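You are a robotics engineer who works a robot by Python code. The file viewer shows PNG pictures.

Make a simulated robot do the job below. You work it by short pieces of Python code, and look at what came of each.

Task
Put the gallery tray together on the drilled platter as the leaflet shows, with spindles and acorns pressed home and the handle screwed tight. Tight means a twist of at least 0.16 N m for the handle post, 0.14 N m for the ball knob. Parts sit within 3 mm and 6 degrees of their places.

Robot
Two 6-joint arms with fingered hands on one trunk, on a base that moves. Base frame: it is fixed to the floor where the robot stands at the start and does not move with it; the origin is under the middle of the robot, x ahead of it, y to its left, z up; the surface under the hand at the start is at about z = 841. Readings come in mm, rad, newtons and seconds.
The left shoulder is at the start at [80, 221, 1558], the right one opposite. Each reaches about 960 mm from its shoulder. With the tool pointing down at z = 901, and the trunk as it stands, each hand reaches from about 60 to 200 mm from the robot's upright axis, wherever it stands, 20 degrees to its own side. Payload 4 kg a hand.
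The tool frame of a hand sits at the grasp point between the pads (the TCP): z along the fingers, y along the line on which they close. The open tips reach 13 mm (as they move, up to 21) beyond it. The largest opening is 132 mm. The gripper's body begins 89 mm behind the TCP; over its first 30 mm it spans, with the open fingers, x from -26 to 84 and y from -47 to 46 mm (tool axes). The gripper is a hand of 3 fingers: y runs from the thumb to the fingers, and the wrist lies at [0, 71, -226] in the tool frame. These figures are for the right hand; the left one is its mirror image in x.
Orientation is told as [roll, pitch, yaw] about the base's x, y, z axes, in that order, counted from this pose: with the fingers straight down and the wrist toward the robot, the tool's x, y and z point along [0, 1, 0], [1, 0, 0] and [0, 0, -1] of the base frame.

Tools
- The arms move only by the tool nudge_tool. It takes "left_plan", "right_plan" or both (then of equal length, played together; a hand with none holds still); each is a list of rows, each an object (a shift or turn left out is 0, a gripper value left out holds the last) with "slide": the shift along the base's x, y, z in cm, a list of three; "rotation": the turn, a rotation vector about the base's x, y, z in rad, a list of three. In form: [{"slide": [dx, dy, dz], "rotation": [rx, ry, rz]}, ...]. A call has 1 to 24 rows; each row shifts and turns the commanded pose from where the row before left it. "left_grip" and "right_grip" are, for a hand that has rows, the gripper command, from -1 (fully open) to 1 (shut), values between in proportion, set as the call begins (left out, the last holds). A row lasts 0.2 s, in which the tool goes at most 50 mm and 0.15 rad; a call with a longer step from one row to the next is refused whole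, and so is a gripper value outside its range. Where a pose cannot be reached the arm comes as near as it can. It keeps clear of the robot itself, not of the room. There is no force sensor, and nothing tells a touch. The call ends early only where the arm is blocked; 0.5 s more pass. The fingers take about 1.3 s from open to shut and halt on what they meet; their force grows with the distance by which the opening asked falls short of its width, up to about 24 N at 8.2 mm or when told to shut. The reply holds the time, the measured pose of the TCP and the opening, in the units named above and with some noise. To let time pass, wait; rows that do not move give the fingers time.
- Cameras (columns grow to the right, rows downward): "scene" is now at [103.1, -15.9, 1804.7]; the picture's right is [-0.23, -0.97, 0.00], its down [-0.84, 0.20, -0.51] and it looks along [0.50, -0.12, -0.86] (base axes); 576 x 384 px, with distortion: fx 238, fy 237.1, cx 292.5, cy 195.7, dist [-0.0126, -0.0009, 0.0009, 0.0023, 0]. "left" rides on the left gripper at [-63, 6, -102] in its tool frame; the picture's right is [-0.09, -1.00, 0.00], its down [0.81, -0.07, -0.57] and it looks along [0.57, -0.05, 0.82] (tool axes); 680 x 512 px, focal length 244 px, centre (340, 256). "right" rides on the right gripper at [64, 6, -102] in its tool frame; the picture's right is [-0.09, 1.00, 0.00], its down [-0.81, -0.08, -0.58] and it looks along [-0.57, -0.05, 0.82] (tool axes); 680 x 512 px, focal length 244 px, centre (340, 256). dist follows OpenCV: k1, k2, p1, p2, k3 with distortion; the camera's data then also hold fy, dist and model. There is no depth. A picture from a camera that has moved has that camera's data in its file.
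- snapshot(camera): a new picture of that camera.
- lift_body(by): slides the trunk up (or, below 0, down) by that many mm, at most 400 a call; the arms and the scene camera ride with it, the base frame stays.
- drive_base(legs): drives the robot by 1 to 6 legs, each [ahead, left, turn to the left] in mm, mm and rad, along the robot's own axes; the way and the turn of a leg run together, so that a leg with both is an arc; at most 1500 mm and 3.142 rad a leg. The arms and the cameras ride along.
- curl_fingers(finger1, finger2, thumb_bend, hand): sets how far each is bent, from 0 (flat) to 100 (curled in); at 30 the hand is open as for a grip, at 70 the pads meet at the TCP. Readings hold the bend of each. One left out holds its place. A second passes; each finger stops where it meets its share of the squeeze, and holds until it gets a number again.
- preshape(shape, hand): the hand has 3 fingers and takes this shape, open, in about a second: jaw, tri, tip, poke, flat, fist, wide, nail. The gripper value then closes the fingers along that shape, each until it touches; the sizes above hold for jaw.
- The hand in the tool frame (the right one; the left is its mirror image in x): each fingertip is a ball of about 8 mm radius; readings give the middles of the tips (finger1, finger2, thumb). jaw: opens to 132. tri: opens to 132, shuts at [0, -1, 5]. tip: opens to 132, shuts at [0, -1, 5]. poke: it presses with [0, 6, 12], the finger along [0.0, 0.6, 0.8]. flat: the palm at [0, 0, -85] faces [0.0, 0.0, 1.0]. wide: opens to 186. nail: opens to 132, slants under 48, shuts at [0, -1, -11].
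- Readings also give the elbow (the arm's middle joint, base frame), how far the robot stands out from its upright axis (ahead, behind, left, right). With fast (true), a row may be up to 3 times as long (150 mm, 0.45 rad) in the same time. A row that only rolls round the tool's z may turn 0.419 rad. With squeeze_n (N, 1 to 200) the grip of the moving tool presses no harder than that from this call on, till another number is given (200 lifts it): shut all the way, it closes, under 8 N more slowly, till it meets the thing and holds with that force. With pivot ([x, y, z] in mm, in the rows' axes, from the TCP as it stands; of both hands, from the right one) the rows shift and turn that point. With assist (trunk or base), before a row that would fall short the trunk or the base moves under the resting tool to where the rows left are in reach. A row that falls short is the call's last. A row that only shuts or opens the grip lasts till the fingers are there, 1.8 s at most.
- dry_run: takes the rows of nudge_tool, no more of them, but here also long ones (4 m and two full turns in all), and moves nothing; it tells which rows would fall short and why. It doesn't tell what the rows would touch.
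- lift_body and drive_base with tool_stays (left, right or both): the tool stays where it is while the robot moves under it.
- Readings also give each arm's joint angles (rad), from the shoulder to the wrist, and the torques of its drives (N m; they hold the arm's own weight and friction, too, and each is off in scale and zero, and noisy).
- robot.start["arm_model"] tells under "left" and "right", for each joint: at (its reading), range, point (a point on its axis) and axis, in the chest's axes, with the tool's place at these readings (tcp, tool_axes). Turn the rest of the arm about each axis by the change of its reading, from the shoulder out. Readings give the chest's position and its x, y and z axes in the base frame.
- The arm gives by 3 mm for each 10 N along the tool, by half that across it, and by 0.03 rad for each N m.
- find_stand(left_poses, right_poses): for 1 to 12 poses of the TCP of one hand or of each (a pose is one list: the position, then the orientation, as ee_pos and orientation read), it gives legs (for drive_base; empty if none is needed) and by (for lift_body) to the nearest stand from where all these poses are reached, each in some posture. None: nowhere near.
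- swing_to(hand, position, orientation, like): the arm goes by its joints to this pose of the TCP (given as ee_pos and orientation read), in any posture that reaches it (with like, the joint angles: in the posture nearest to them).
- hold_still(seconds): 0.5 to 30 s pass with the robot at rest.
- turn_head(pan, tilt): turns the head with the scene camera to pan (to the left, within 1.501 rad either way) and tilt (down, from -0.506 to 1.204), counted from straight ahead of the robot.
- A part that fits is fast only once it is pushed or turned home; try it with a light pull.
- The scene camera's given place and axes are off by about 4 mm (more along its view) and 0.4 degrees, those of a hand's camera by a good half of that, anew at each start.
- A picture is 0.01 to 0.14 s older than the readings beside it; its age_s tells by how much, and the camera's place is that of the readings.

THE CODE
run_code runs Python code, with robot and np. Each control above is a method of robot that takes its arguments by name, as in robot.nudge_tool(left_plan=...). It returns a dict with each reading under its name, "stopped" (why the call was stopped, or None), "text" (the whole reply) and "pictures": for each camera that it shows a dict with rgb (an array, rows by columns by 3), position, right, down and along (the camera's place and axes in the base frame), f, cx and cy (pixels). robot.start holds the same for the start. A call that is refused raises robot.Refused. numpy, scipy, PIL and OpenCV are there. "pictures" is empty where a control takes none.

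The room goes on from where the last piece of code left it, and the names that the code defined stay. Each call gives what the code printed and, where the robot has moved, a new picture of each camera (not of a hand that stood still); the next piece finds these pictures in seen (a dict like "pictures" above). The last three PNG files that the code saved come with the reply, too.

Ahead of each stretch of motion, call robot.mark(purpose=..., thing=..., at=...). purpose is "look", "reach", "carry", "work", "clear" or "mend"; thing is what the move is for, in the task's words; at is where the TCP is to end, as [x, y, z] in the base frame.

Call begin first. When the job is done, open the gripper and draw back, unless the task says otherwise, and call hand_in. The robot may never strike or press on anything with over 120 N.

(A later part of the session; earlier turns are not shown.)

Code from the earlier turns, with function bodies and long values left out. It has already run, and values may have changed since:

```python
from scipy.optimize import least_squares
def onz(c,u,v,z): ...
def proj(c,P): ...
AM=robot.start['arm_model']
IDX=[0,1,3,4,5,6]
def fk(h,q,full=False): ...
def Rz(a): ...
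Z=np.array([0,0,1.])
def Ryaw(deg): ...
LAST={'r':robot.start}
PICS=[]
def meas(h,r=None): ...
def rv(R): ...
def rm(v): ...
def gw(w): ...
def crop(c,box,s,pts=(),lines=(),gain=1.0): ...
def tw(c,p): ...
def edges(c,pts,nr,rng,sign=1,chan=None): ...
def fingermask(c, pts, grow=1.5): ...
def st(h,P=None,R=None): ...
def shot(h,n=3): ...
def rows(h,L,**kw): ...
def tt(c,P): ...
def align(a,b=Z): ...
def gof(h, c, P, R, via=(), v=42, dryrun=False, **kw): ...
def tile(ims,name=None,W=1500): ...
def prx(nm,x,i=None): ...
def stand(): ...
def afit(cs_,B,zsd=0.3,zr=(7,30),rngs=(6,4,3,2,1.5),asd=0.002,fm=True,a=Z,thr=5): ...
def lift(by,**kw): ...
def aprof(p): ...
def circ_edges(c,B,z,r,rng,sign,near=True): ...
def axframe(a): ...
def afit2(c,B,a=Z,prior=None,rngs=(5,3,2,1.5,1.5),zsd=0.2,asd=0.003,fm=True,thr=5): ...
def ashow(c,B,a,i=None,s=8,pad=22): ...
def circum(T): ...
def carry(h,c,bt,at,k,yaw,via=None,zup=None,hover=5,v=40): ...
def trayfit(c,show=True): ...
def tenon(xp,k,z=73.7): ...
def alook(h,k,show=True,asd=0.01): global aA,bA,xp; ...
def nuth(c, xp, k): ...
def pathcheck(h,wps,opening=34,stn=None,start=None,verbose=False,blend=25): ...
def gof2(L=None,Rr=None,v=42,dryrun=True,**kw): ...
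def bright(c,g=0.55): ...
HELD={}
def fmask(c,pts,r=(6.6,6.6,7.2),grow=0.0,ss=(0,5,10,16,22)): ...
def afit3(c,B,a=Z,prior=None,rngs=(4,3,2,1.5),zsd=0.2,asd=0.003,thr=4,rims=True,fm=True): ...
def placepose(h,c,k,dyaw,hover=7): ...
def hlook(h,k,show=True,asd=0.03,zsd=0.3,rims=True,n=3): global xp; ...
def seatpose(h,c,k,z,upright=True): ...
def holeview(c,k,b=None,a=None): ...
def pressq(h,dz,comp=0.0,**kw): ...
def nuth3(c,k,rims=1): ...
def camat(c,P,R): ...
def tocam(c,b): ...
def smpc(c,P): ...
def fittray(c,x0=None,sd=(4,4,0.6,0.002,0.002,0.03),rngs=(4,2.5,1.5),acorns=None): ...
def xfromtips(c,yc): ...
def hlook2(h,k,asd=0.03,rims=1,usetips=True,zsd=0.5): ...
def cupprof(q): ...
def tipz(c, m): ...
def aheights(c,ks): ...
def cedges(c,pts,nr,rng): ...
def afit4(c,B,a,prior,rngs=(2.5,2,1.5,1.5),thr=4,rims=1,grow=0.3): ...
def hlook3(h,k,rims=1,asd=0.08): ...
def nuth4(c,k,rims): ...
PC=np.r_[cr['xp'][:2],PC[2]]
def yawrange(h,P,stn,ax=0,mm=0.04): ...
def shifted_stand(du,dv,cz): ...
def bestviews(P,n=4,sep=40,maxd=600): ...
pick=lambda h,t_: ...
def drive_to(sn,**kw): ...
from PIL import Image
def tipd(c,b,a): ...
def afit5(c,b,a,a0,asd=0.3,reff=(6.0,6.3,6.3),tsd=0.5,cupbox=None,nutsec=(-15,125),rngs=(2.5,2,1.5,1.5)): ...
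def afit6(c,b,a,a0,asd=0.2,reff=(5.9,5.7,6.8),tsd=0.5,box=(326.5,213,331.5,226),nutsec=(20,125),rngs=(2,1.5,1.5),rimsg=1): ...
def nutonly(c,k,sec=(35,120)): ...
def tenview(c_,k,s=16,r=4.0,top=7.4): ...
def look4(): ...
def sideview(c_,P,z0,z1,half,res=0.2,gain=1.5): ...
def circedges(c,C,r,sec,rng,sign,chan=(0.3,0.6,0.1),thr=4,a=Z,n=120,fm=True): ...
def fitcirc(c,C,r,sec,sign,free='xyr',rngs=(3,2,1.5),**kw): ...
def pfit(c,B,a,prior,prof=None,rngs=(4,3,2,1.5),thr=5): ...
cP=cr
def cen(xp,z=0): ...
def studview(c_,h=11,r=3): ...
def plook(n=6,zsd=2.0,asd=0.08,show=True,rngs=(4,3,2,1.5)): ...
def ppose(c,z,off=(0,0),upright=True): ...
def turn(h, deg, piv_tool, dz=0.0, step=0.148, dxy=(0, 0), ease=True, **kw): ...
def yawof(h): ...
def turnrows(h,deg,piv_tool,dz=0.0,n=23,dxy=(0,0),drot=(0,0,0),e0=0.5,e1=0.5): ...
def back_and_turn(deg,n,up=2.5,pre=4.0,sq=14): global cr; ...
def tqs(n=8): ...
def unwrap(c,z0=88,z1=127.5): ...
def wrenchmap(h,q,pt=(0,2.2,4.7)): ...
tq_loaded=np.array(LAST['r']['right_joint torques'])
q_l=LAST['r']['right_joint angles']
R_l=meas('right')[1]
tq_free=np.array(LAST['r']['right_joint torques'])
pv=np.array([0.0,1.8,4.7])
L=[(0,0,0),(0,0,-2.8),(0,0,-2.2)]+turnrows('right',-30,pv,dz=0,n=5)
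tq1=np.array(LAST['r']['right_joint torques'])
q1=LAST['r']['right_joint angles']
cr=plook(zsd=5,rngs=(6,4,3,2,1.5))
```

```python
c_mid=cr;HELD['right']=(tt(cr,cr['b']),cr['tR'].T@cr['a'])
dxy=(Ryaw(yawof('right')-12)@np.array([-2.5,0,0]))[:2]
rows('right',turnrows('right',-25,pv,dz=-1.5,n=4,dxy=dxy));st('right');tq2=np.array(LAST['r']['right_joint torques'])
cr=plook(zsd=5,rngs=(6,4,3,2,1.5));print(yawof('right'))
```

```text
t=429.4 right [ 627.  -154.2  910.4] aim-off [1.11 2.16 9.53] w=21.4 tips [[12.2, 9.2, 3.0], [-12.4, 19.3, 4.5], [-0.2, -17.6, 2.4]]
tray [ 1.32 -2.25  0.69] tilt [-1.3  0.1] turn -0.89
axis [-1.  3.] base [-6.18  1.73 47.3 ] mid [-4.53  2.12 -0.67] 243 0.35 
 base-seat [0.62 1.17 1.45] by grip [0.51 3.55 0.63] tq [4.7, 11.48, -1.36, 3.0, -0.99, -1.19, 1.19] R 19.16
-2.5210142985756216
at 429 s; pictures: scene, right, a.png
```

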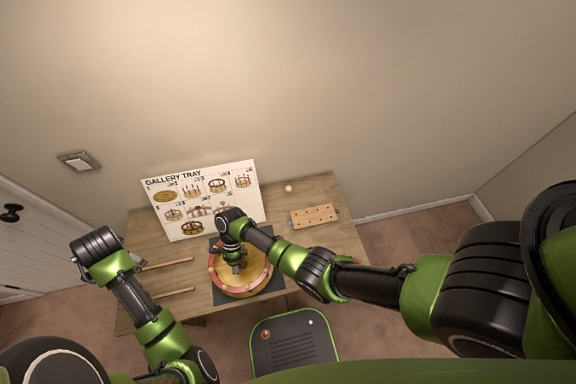

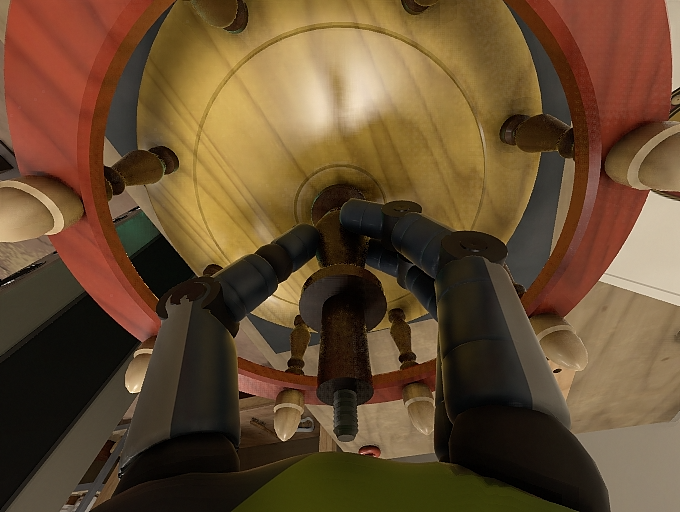

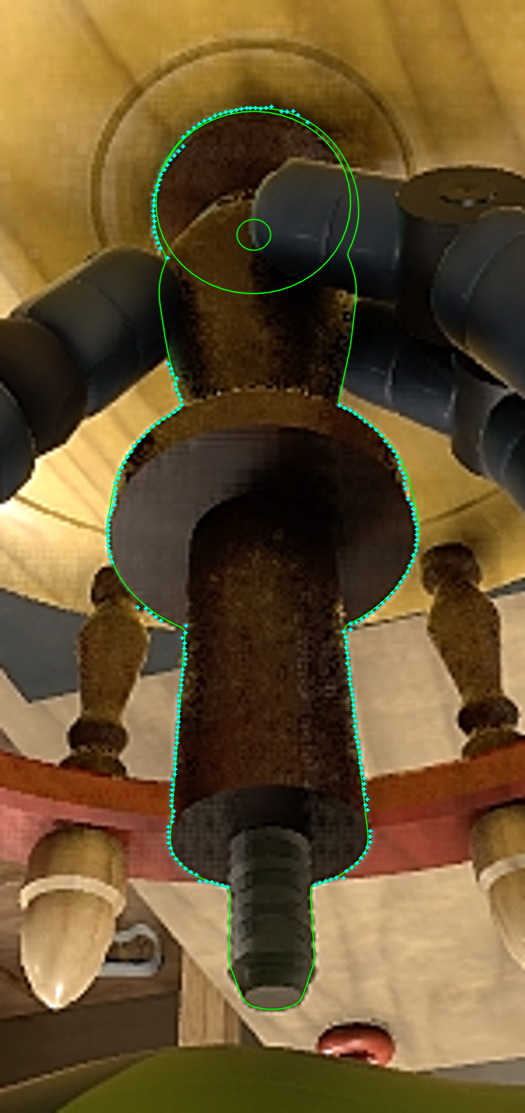

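```python
c_tight=cr;PC=cen(cr['xp'])*[1,1,0]+[0,0,PC[2]]+[0.3,-0.6,0];TH=cr['xp'][5];print(PC,np.degrees(TH))
cH=[c_ for c_ in PICS if c_['h']=='right' and abs(c_['tp'][2]-1010)<4 and np.linalg.norm(c_['tp'][:2]-[688,-566])<10][-1]
def torus_sil(c,C,Rm_,rt,a=Z,n=72):
    # outer and inner outline points of a torus
    Q=axframe(a);t=np.linspace(0,2*np.pi,n,endpoint=False);u=np.c_[np.cos(t),np.sin(t),0*t]@Q.T;S=C+Rm_*u;d=S-c['position'];D=np.linalg.norm(d,axis=1)[:,None];d=d/D
    du=(d*u).sum(1)[:,None];da=(d@a)[:,None];m=np.hypot(du,da);dp=(du*u+da*a)/m;e=(-da*u+du*a)/m;e*=np.sign((e*u).sum(1))[:,None]
    k=-rt/(D*m);out=[]
    for sg in (1,-1):
        nn=k*dp+sg*np.sqrt(1-k*k)*e;W=S+rt*nn;p=proj(c,W);nr=proj(c,W+0.2*nn)-p;tg=np.roll(p,-1,0)-np.roll(p,1,0);N=np.c_[tg[:,1],-tg[:,0]];N/=np.linalg.norm(N,axis=1)[:,None];N*=np.sign((N*nr).sum(1))[:,None]
        out.append((W,p,N))
    return out
def tfit(cs,C,Rm_,rt,a=Z,prior=None,free_shape=False,rngs=(5,3,2,1.5),chan=(-1,1.25,0),thr=4,fm=True,inner=True):
    C=np.array(C,float);a=np.array(a,float)
    for rng in rngs:
        D=[]
        for c in cs:
            for j,(W,p,N) in enumerate(torus_sil(c,C,Rm_,rt,a)):
                if j and not inner: continue
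                s,g=edges(c,p,N,rng,1,chan);E=p+s[:,None]*N;qi=smpc(c,E-2*N);qo=smpc(c,E+2.5*N);ok=(g>thr)&(qi[:,0]>1.5*qi[:,1])&(qo[:,0]/(qo[:,1]+1)<0.85*qi[:,0]/(qi[:,1]+1))
                if fm: ok&=~fingermask(c,p,1.0)
                D.append((c,j,ok,E[ok],N[ok]))
        def pose(x): return C+x[:3],rm([x[3]/15,x[4]/15,0])@a,Rm_+(x[5] if free_shape else 0),rt+(x[6] if free_shape else 0)
        def f(x):
            C2,a2,R2,r2=pose(x);sil={id(c):torus_sil(c,C2,R2,r2,a2) for c in cs}
            e=np.concatenate([((sil[id(c)][j][1][ok]-E)*N).sum(1) for c,j,ok,E,N in D])/(0.6 if rng<=2 else 1.5)
            return np.r_[np.sign(e)*np.sqrt(np.log1p(2*e*e)/2),x[5:7]*0.01,prior(C2,a2,r2)]
        so=least_squares(f,np.zeros(7));C,a,Rm_,rt=pose(so.x)
    n=sum(len(d[3]) for d in D)
    return C,a,Rm_,rt,dict(n=n,rms=float(np.sqrt(np.mean(so.fun[:n]**2))*0.6),E=[np.vstack([d[3] for d in D if d[0] is c]) for c in cs])
def tshow(c,C,Rm_,rt,a,E=(),s=6,pad=12):
    sil=torus_sil(c,C,Rm_,rt,a);p=sil[0][1];lo=np.floor(p.min(0)).astype(int)-pad;hi=np.ceil(p.max(0)).astype(int)+pad
    return crop(c,(lo[0],lo[1],hi[0],hi[1]),s,pts=E,lines=[np.vstack([x[1],x[1][:1]]) for x in sil],gain=1.3)
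C0=onz(cH,370,53,846);print(C0,onz(cP,415,48,846))
IM=[]
for c_,uv in ((cH,(370,53)),(cP,(415,48))):
    C,a,Rm_,rt,i=tfit([c_],onz(c_,*uv,846),13,5,Z,lambda C,a,r:np.r_[(C[2]-r-840.6)/0.05,a[:2]/0.002],True);print(C,Rm_,rt,i['n'],i['rms']);IM.append(tshow(c_,C,Rm_,rt,a,i['E'][0]))
tile(IM)
```

```text
[ 628.74 -160.43  861.16] 19.050385669194522
[ 616.35 -618.51  846.  ] [ 616.43 -617.06  846.  ]
[ 617.21 -617.64  845.74] 14.183811488393138 5.1418982266275055 144 0.13446816160896838
[ 617.23 -616.66  845.72] 14.159705623439685 5.123061110687474 131 0.14375847003563744
at 429 s; pictures: v203.png
```

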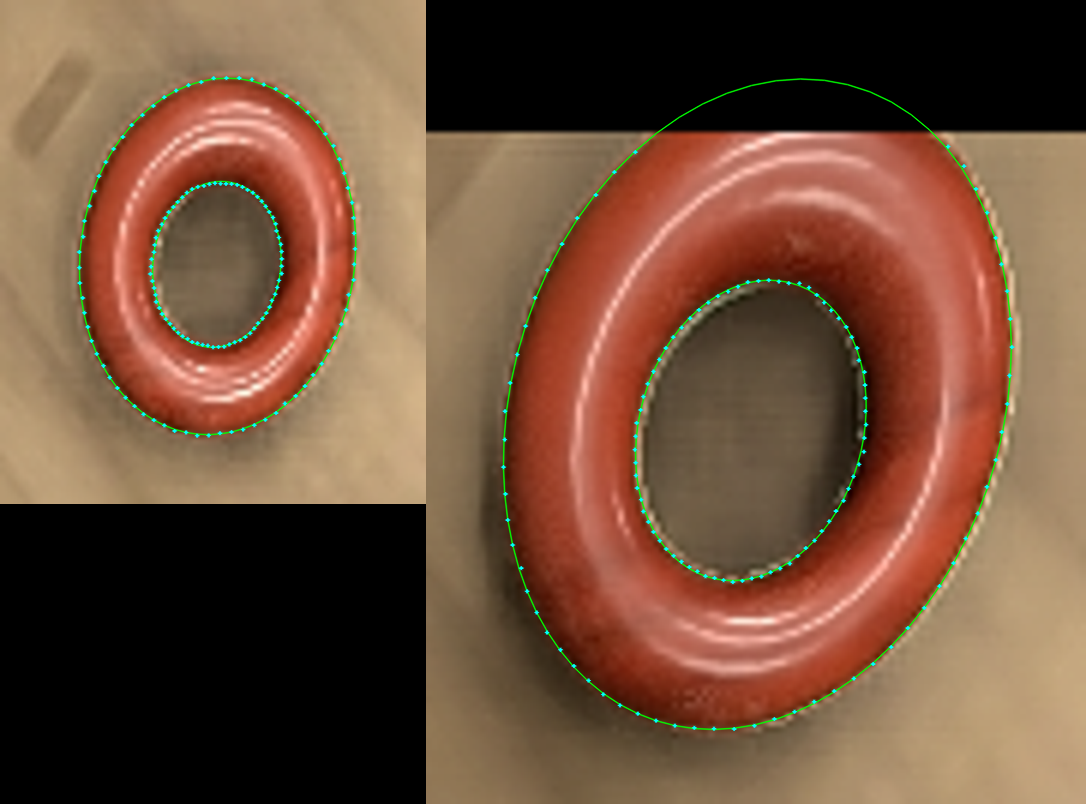

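```python
COL=np.array([617.2,-617.0,845.7]);TR,Tr=14.17,5.13
for nm,P in (('collar',COL+[0,0,5]),('collar hover',COL+[0,0,50]),('mid',np.r_[(COL+PC)[:2]/2,1020]),('post top',np.r_[PC[:2],1020]),('post top2',np.r_[PC[:2],1000]),('shoulder',np.r_[PC[:2],958])):
    print(nm,yawrange('right',P,stand()))
print(LAST['r']['right_joint angles'],AM['right']['range'])
```

```text
collar (-14, [[168, 18], [-24, -168]], 0.02)
collar hover (-14, [[168, 54], [-54, -168]], -0.13)
mid (35, [[168, 84], [-84, -168]], -0.73)
post top (58, [[168, 72], [-72, -168]], -0.44)
post top2 (58, [[168, 66], [-66, -168]], -0.34)
shoulder (58, [[168, 54], [-54, -168]], -0.14)
[-0.707, 0.38, 0.0, 0.967, 0.565, -1.745, 0.911] [[-1.8675, 1.8675], [-1.15192, 2.16421], [0.0, 0.0], [0.03491, 2.56563], [-2.86234, 2.86234], [-2.00713, 2.00713], [-3.00197, 3.00197]]
at 429 s; pictures: none, as the robot has not moved
```

```python
robot.mark(purpose='clear',thing='handle post',at=[float(PC[0]),float(PC[1]),1022.0])
y0=yawof('right');d0=Ryaw(y0)@np.array([2.0,0,0])
L=[(d0[0],d0[1],1.5)]+turnrows('right',82,(0,2,4.7),n=6,e1=1.0)
# second part: turn on while rising
Rsave=LAST['r']
A=np.radians(61);n=8;zs=np.array([0,6,18,36,56,76,94,106,110.]);w=np.array([1,1,1,1,1,1,1,0.4]);w=w/w.sum()
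L+=[(0,0,zs[k+1]-zs[k],0,0,A*w[k]) for k in range(n)]
pl=[{'slide':[float(a)/10 for a in l[:3]],'rotation':[float(a) for a in l[3:6]] if len(l)>3 else [0,0,0]} for l in L]
t=robot.dry_run(right_plan=pl)['text'];print(t[:300],max(abs(l[5]) for l in L[7:]))
if 'every row' in t:
    rows('right',L,right_grip=gw(52));st('right');print(yawof('right'))
    cr=shot('right',8);cr['xp'],it=fittray(cr);prx('tray',cr['xp']-np.r_[PC,0,0,TH])
```

```text
every row is in reach
right fingertips at the last pose, as now bent (base frame): [[612.0, -162.0, 1016.0], [621.0, -138.0, 1013.0], [641.0, -171.0, 1016.0]] 0.14387173563737038
t=433.0 right [ 626.9 -159.1 1020.1] aim-off [-0.89 -2.76  7.73] w=52.0 tips [[12.1, 33.4, 5.6], [-11.8, 32.9, 5.2], [-0.4, -35.3, 4.3]]
139.74440623240778
tray [-0.78  0.85  0.86] tilt [-1.2  0. ] turn 0.02
at 433 s; pictures: scene, right
```

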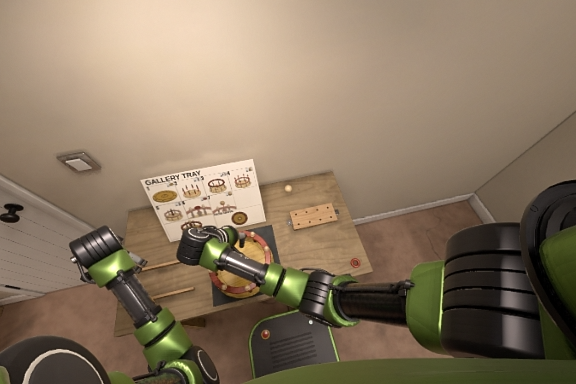

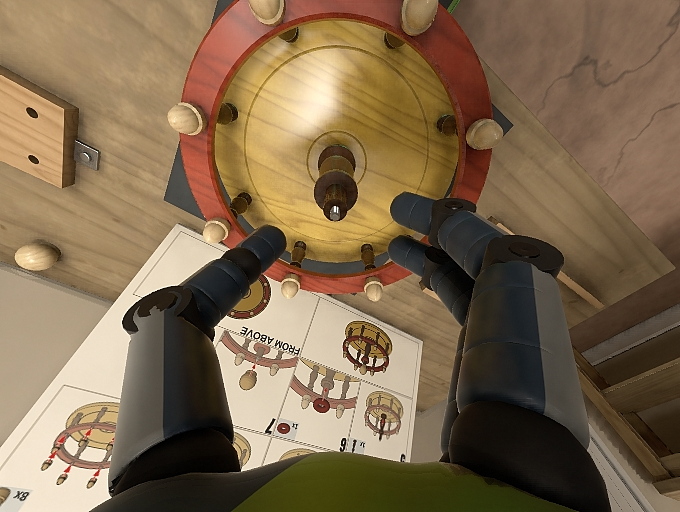

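```python
cT=cr;PC=np.r_[cen(cr['xp'])[:2],PC[2]];TH=cr['xp'][5]
R=Ryaw(142);Hh=COL+[0,0,48]-R@np.array([0,1.5,0])
via=[(np.r_[cr['tp'][:2]+(Hh-cr['tp'])[:2]*0.4,1016],Ryaw(141)),(np.r_[cr['tp'][:2]+(Hh-cr['tp'])[:2]*0.93,925],R)]
pathcheck('right',via+[(Hh,R)],132)
robot.mark(purpose='reach',thing='red collar',at=[float(x) for x in COL+[0,0,5]])
r=robot.preshape(shape='nail',hand='right');LAST['r']=r;print(r['text'][:900])
gof('right',cr,Hh,R,via=via,dryrun=True,right_grip=gw(49));st('right',Hh,R)
cr=shot('right',8)
C,a,_,_,i=tfit([cr],COL,TR,Tr,Z,lambda C,a,r:np.r_[(C[2]-COL[2])/0.05,a[:2]/0.002]);print(C,i['n'],i['rms'],tt(cr,C))
Image.fromarray(np.asarray(crop(cr,(240,150,460,330),4.5,pts=i['E'][0],gain=1.4))).save('a.png')
```

```text
margin 0.12 wall 309 leaflet 188 over ring 76 | at end [  0.7 401.9 401.9 999. ]
time: 433.9
left_ee_pos: [586.4, 131.4, 1100.4]
left_orientation: [0.002, -0.002, -2.043]
left_grip_width: 33.2
left_shape: jaw
left_bend: [60.0, 60.0, 60.0]
left_fingertips: [[-12.2, 24.6, 5.3], [12.8, 25.0, 5.0], [1.1, -25.7, 4.5]]
left_joint angles: [0.452, -0.115, 0.0, 2.154, -0.29, -1.4, -2.73]
left_joint torques: [-1.94, 6.7, 0.65, 9.02, -0.47, 0.33, -0.18]
left_elbow: [296.1, -127.1, 1207.6]
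right_ee_pos: [626.7, -159.3, 1020.0]
right_orientation: [0.025, -0.006, 2.437]
right_grip_width: 129.8
right_shape: nail
right_bend: [31.0, 31.0, 30.0]
right_fingertips: [[11.8, 72.0, 6.6], [-11.6, 72.5, 4.8], [-0.6, -73.7, 4.2]]
right_joint angles: [-0.97, 0.284, 0.0, 1.426, -0.689, -1.883, -1.449]
right_joint torques: [1.01, 17.97, -2.2, 5.65, -0.32, -0.19, 0.15]
right_elbow: [439.5, -430.1, 1236.4]
trunk travel left (down, up): [-837.0, 3.0]
robot x, y, heading: [261.6, -355.3, 0.187]
stan
t=437.2 right [ 618.1 -617.9  892.4] aim-off [-1.17 -2.82  6.  ] w=48.8 miss [-0.28  0.02 -1.3 ] rot [-3.8  1.7 -0.4] tips [[11.3, 31.7, -10.4], [-11.9, 32.3, -9.9], [-0.3, -34.2, -11.6]]
[ 616.26 -617.41  845.7 ] 144 0.2013447641334218 [-0.14  2.47 47.32]
at 437 s; pictures: scene, right, a.png
```

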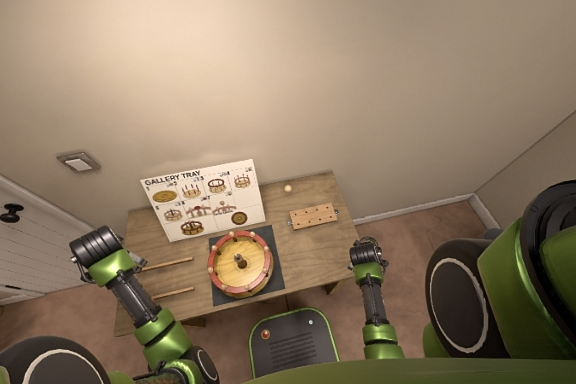

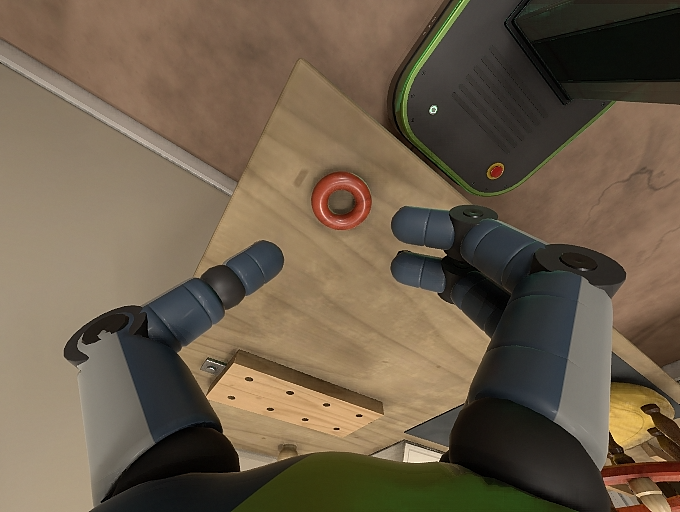

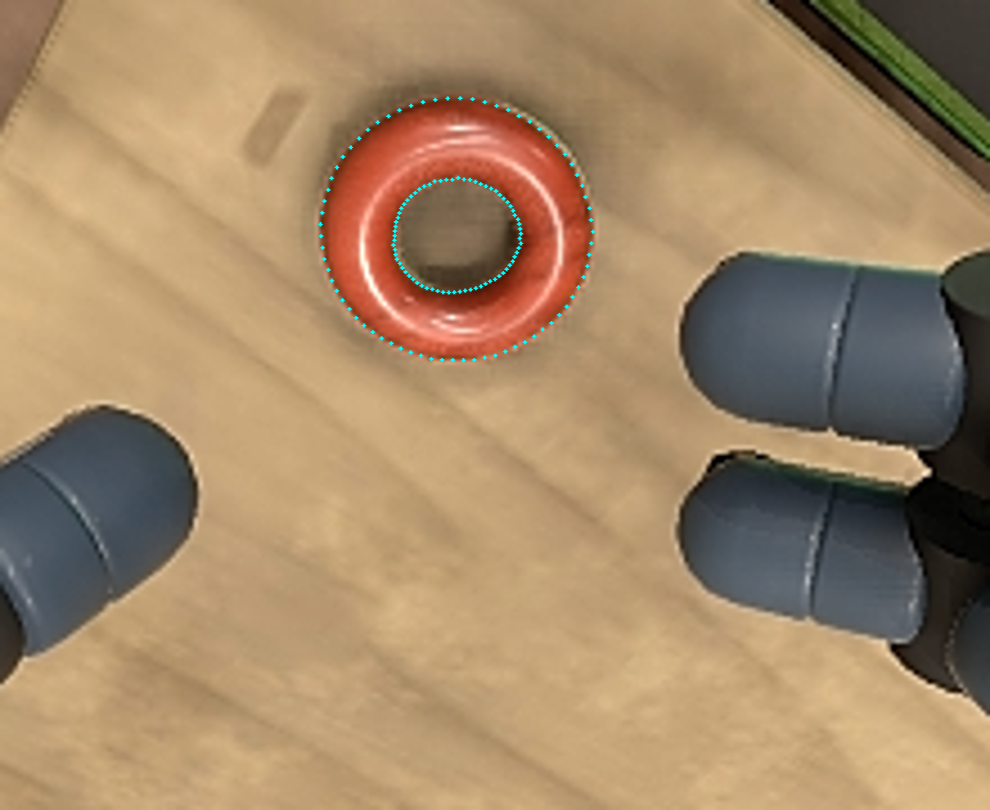

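```python
COL=C.copy();G=np.r_[COL[:2],841.0]-R@np.array([-0.3,0.8,0]);tq0=np.array(LAST['r']['right_joint torques'])
dp=G-cr['tp'];rows('right',[tuple(dp*f) for f in (0.3,0.36,0.22,0.08,0.04)]);st('right',G,R);print(np.array(LAST['r']['right_joint torques'])-tq0)
cr=shot('right',8)
C,a,_,_,i=tfit([cr],COL,TR,Tr,Z,lambda C,a,r:np.r_[(C[2]-COL[2])/2,a[:2]/0.002]);print(C,i['n'],i['rms'],tt(cr,C))
Image.fromarray(np.asarray(crop(cr,(240,170,460,330),4.5,pts=i['E'][0],gain=1.4))).save('a.png')
```

```text
t=438.7 right [ 618.  -617.   840.4] aim-off [ 0.23 -2.66  6.02] w=48.8 miss [ 1.3   1.14 -0.6 ] rot [-6.   2.1 -0.4] tips [[11.3, 31.7, -10.4], [-11.9, 32.3, -9.9], [-0.3, -34.2, -11.6]]
[ 0.34  0.46 -0.26 -0.38  0.15 -0.05 -0.09]
[ 617.42 -616.75  846.06] 144 0.26189764393026993 [ 0.06  1.02 -5.44]
at 439 s; pictures: scene, right, a.png
```

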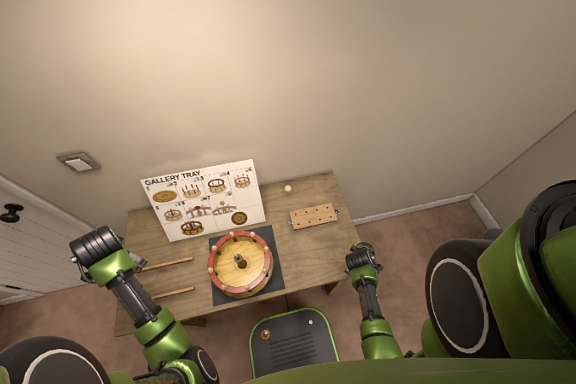

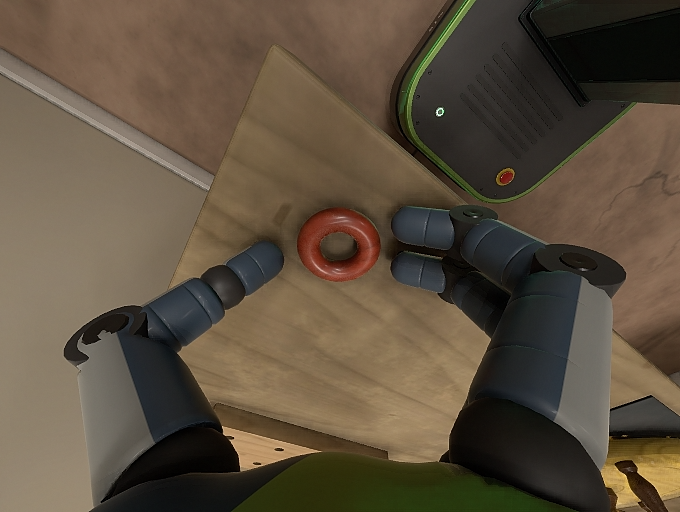

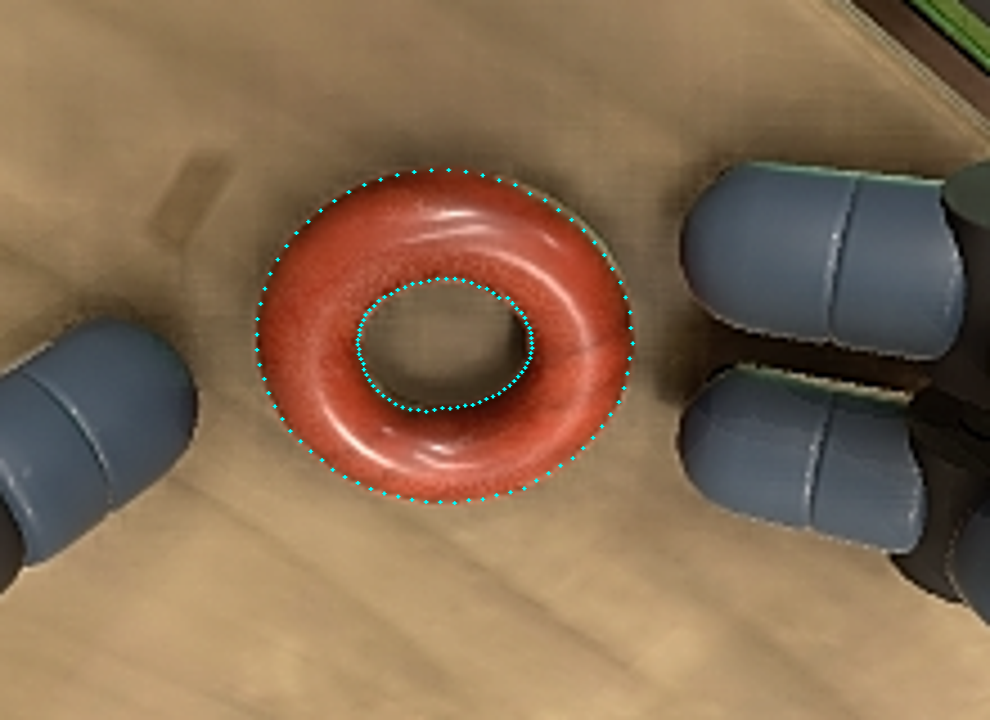

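```python
tq0=np.array(LAST['r']['right_joint torques'])
rows('right',[(0,0,-1.5),(0,0,-1.0)]);st('right');print(np.array(LAST['r']['right_joint torques'])-tq0)
cr=shot('right',8)
C,a,_,_,i=tfit([cr],COL,TR,Tr,Z,lambda C,a,r:np.r_[(C[2]-COL[2])/2,a[:2]/0.002]);print(C,i['n'],i['rms'],tt(cr,C))
```

```text
t=439.6 right [ 617.8 -617.3  839.1] aim-off [ 0.03 -2.96  7.22] w=48.6 tips [[11.3, 31.7, -10.4], [-11.9, 32.3, -9.9], [0.3, -33.3, -12.0]]
[-1.44 -1.64 -0.37 -0.57  0.13 -0.23  0.07]
[ 616.68 -617.29  845.91] 144 0.2741533392404845 [ 0.04  0.9  -6.9 ]
at 440 s; pictures: scene
```

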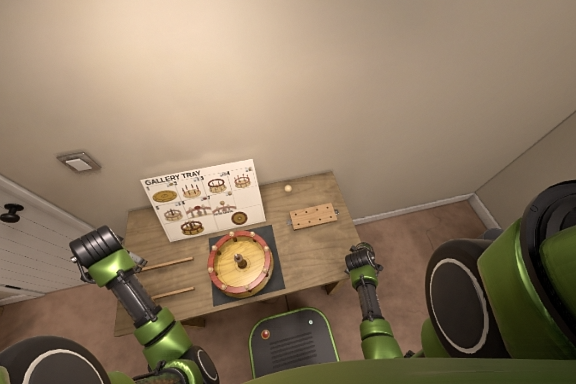

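```python
rows('right',[(0,0,0)],right_grip=1,squeeze_n=5);st('right')
cr=shot('right',8)
C,a,_,_,i=tfit([cr],COL,TR,Tr,Z,lambda C,a,r:np.r_[(C[2]-COL[2])/2,a[:2]/0.1]);print(C,a,i['n'],i['rms'],tt(cr,C))
Image.fromarray(np.asarray(crop(cr,(240,170,460,330),4.5,pts=i['E'][0],gain=1.4))).save('a.png')
```

```text
t=441.0 right [ 616.8 -618.   838.7] aim-off [-0.97 -3.66  6.82] w=30.6 tips [[12.5, 23.2, -11.3], [-12.0, 23.1, -9.4], [0.3, -25.1, -11.9]]
[ 616.6  -617.86  846.72] [-0.    0.02  1.  ] 122 0.2805916917252615 [ 0.34  0.85 -8.  ]
at 441 s; pictures: scene, right, a.png
```

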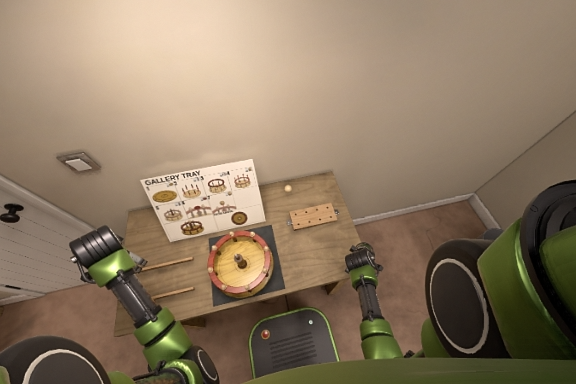

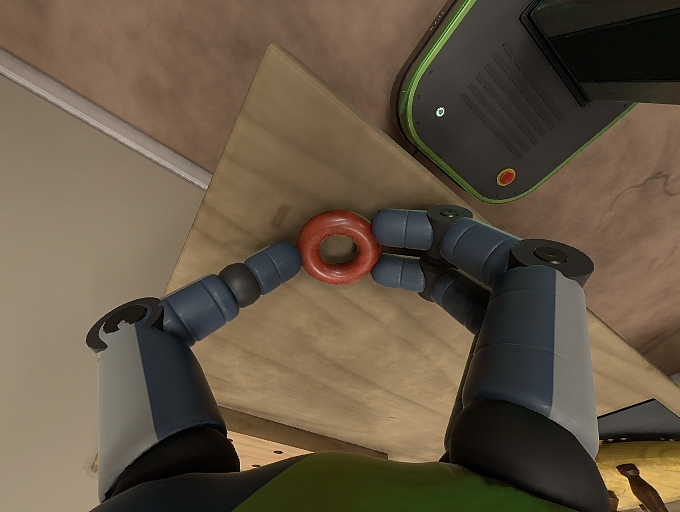

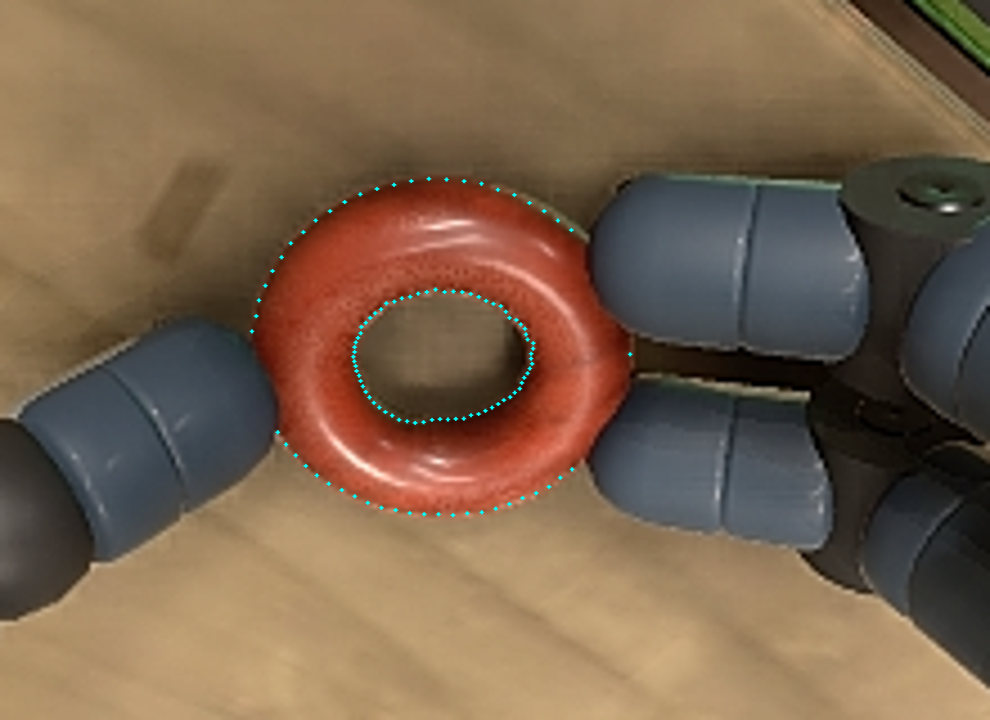

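```python
HELD['right']=(tt(cr,C),cr['tR'].T@a)
robot.mark(purpose='carry',thing='red collar',at=[float(PC[0]),float(PC[1]),948.0])
rows('right',[(0,0,5),(0,0,8),(0,0,8)]);st('right')
def clook(tray=False):
    c=shot('right',8);bt,at=HELD['right']
    C,a,_,_,i=tfit([c],tw(c,bt),TR,Tr,c['tR']@at,lambda C,a,r:np.r_[(tt(c,C)-bt)/[0.7,2,3],(a-c['tR']@at)/0.15]);c.update(b=C,a=a)
    print('collar',C,'axis',a[:2],i['n'],round(i['rms'],2),'in tool',tt(c,C),'shift',tt(c,C)-bt)
    if tray:
        c['xp'],it=fittray(c);prx('tray',c['xp']-np.r_[PC,0,0,TH]);print(' collar - platter centre',C-cen(c['xp']))
    Image.fromarray(np.asarray(crop(c,(240,150,460,340),4.5,pts=i['E'][0],gain=1.4))).save('a.png');return c
cr=clook()
```

```text
t=442.8 right [ 617.9 -619.6  857.8] aim-off [ 0.13 -5.26  4.92] w=30.6 tips [[12.5, 23.2, -11.3], [-12.0, 23.1, -9.4], [0.3, -25.1, -11.9]]
collar [ 617.77 -618.54  866.11] axis [-0.    0.03] 123 0.26 in tool [ 0.35  0.79 -7.8 ] shift [ 0.01 -0.06  0.2 ]
at 443 s; pictures: scene, right, a.png
```

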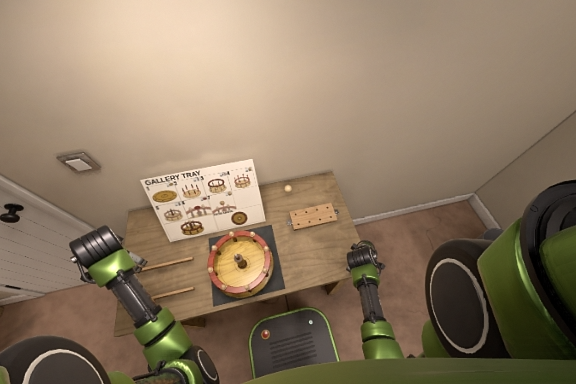

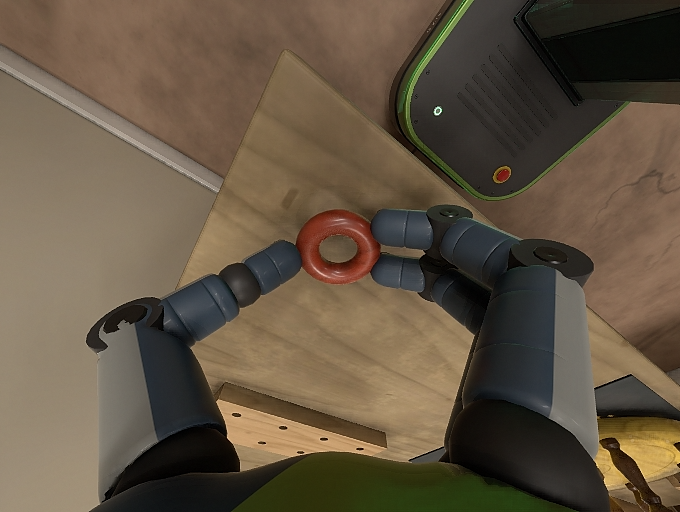

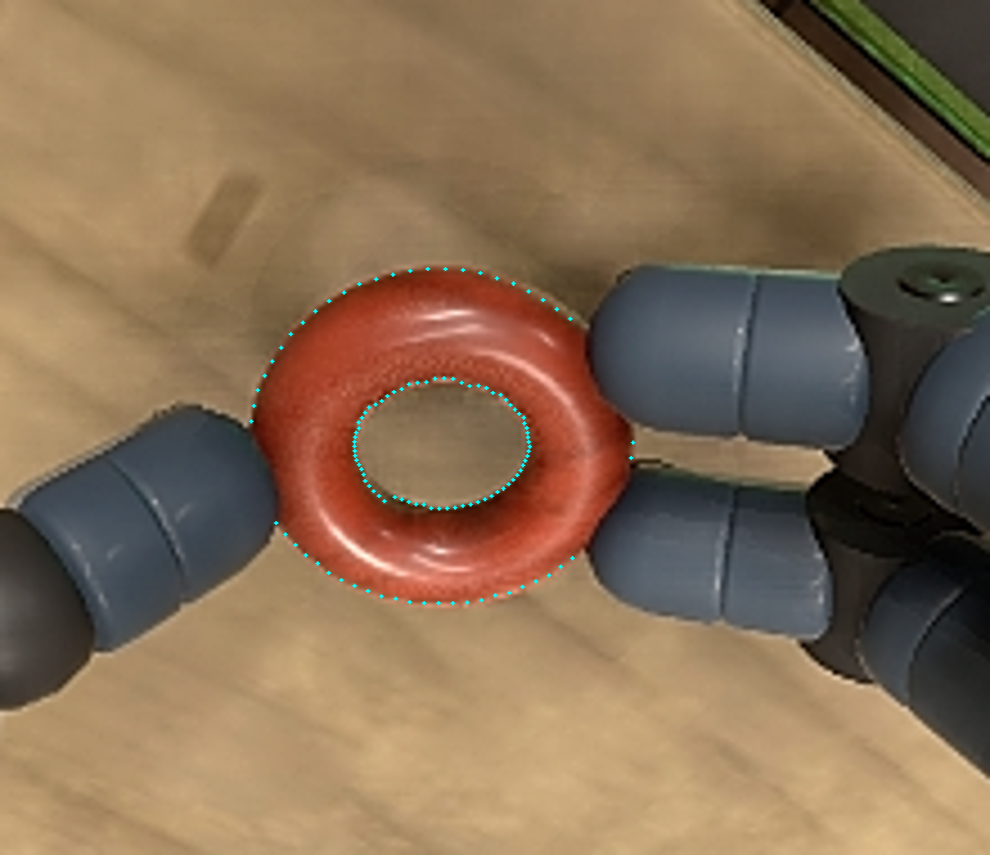

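```python
HELD['right']=(tt(cr,cr['b']),cr['tR'].T@cr['a']);bt,at=HELD['right']
R=Rz(np.radians(-2))@cr['tR'];R=rm(0.6*rv(align(R@at)))@R;P=np.r_[PC[:2],1007]-R@bt;p0=cr['tp']
via=[(p0+[1,10,45],cr['tR']),(np.r_[p0[:2]+(P-p0)[:2]*0.55,1005],R),(np.r_[p0[:2]+(P-p0)[:2]*0.9,1010],R)]
pathcheck('right',via+[(P,R)],31)
gof('right',cr,P,R,via=via,v=38,dryrun=True);st('right',P,R);cr=clook(True)
```

```text
margin 0.17 wall 329 leaflet 204 over ring 67 | at end [  0.2 329.1 203.5 181.5]
t=446.4 right [ 628.3 -157.6  999.5] aim-off [ 0.36 -2.31  5.74] w=30.7 miss [-0.47  2.12  0.3 ] rot [ 4.   2.  -0.9] tips [[12.5, 23.2, -11.3], [-12.8, 21.9, -10.8], [0.3, -25.1, -11.9]]
collar [ 627.39 -157.86 1007.51] axis [0.03 0.  ] 107 0.26 in tool [ 0.16  0.65 -7.59] shift [-0.19 -0.14  0.21]
tray [-0.33 -0.05  0.14] tilt [-0.1  1.5] turn 0.03
 collar - platter centre [ -0.24   1.77 146.21]
at 446 s; pictures: scene, right, a.png
```

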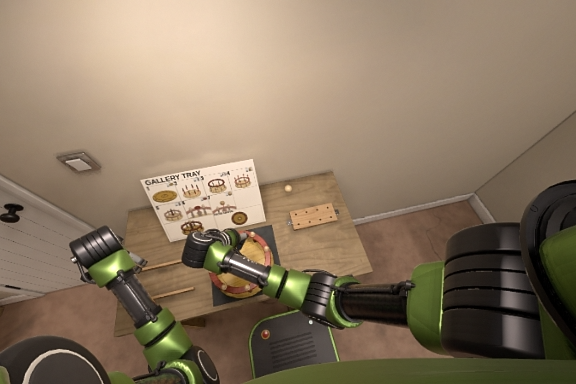

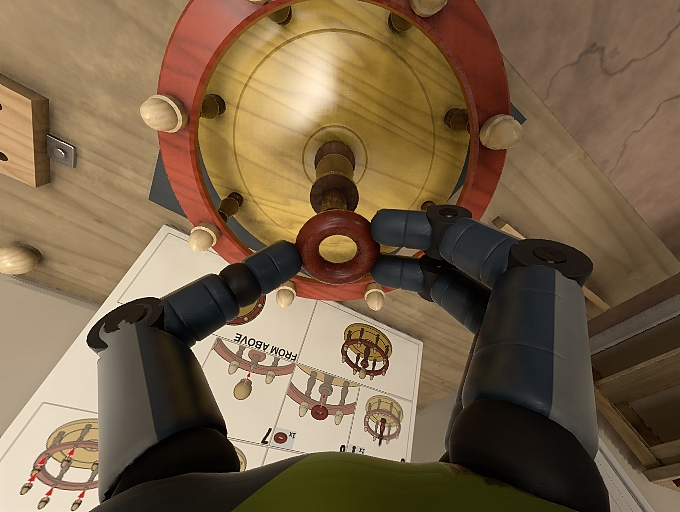

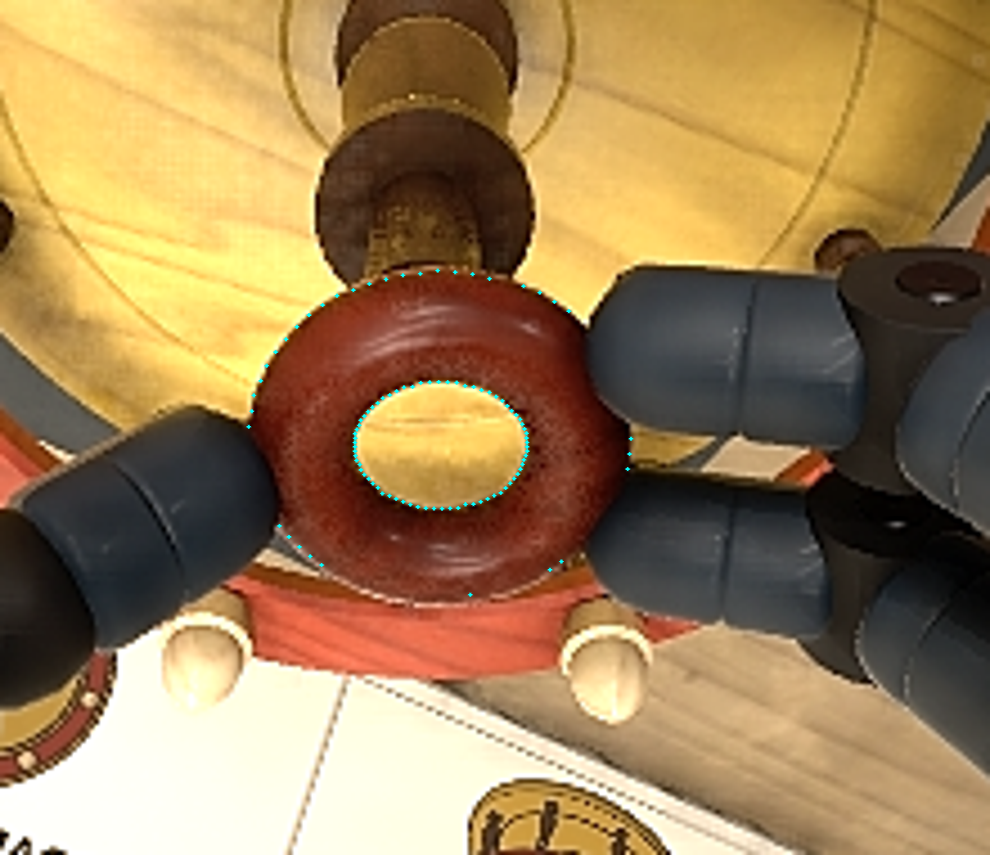

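```python
HELD['right']=(tt(cr,cr['b']),cr['tR'].T@cr['a'])
rows('right',[(0.1,-0.9,-6),(0.1,-0.5,-9),(0,0,-4.5)]);st('right');cr=clook(True)
B,a,i=pfit(cr,cen(cr['xp'],1),Z,lambda b,a:np.r_[(b-cen(cr['xp'],1))/[1,1,1],a[:2]/0.005]);print('post',B-cen(cr['xp']),a,i['n'],i['rms'],'collar - post',cr['b']-B-120*a)
```

```text
t=447.5 right [ 627.6 -159.6  979.4] aim-off [-0.54 -2.91  5.14] w=30.7 tips [[12.5, 23.2, -11.3], [-12.8, 21.9, -10.8], [0.3, -25.1, -11.9]]
collar [ 627.61 -158.92  986.68] axis [ 0.03 -0.01] 109 0.26 in tool [ 0.11  0.49 -7.48] shift [-0.05 -0.16  0.11]
tray [-0.03 -0.38 -0.49] tilt [-0.8  1.8] turn 0.04
 collar - platter centre [ -0.32   1.05 126.01]
post [-0.33 -0.46  1.33] [0. 0. 1.] 131 0.30534754667808944 collar - post [-0.37  1.26  4.69]
at 448 s; pictures: scene, right, a.png
```

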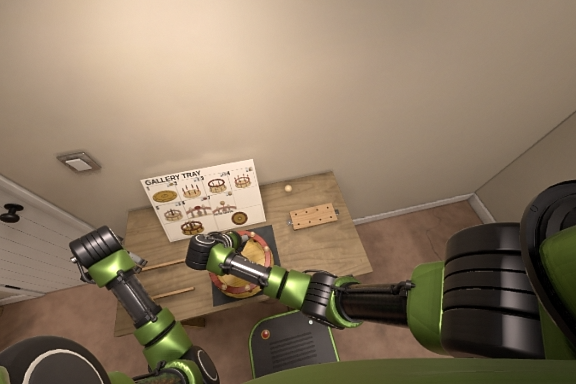

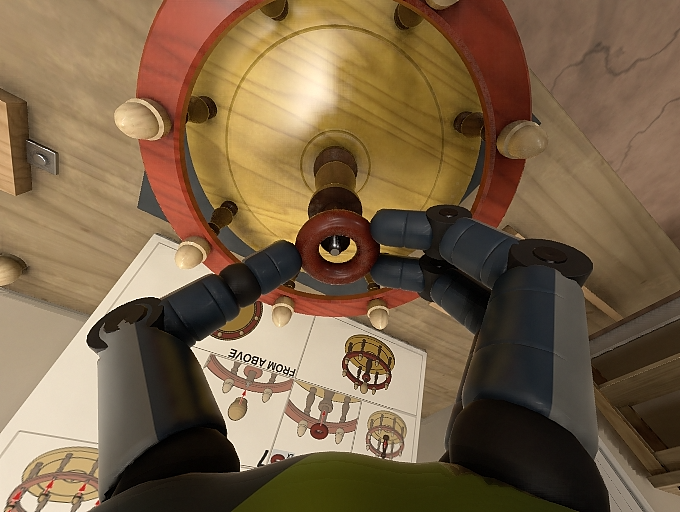

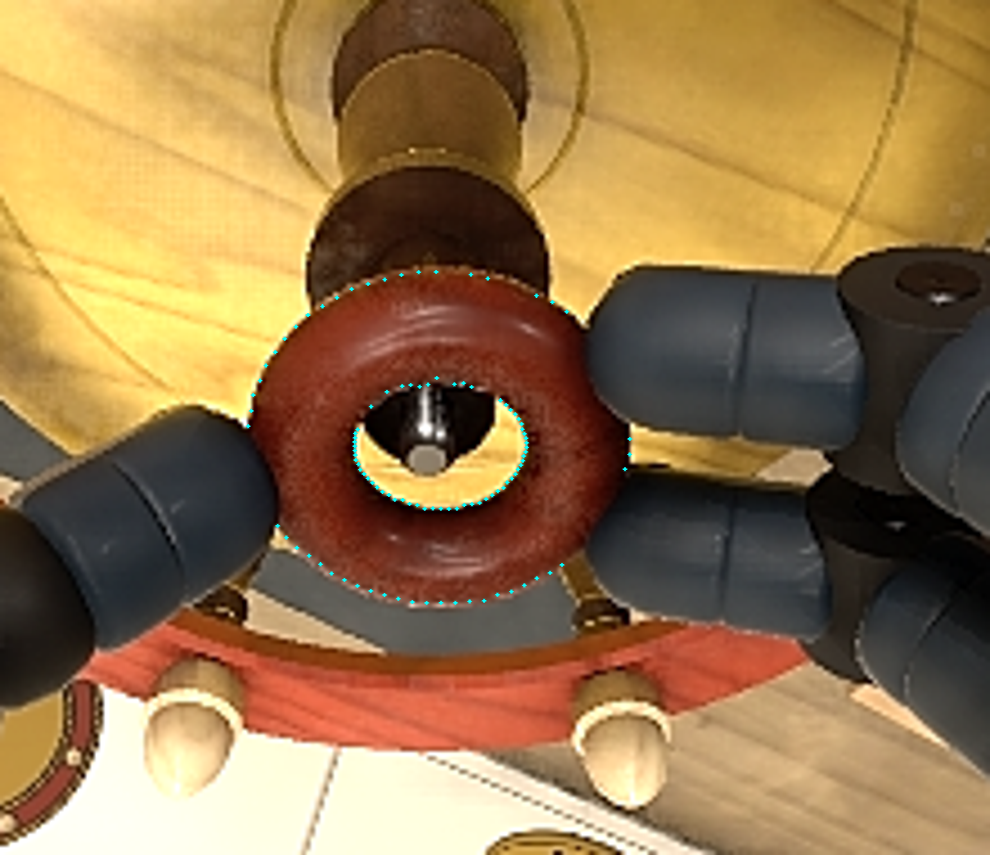

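```python
rows('right',[(0.9,-0.9,-2),(0,0,-6),(0,0,-9),(0,0,-9),(0,0,-5)]);st('right');cr=clook(True);print(LAST['r']['right_joint torques'])
B,a,i=pfit(cr,cen(cr['xp'],1),Z,lambda b,a:np.r_[(b-cen(cr['xp'],1))/[1,1,1],a[:2]/0.005]);print('post',B-cen(cr['xp']),a,i['n'],i['rms'],'collar - post',cr['b']-B-92.8*a)
```

```text
t=449.9 right [ 630.2 -161.1  948.3] aim-off [ 1.16 -3.51  5.04] w=30.7 tips [[12.5, 23.2, -11.3], [-12.8, 21.9, -10.8], [0.3, -25.1, -11.9]]
collar [ 628.77 -161.64  957.01] axis [0.01 0.01] 81 0.25 in tool [ 0.48  0.68 -8.12] shift [ 0.32  0.03 -0.53]
tray [ 0.39 -0.29  0.47] tilt [-1.  2.] turn 0.0
 collar - platter centre [ 0.42 -1.77 95.38]
[0.38, 17.41, -2.43, 5.41, -0.4, -0.25, 0.17]
post [-0.5  -0.68  1.95] [ 0. -0.  1.] 150 0.342349483277594 collar - post [ 0.89 -0.83  0.63]
at 450 s; pictures: scene, right, a.png
```

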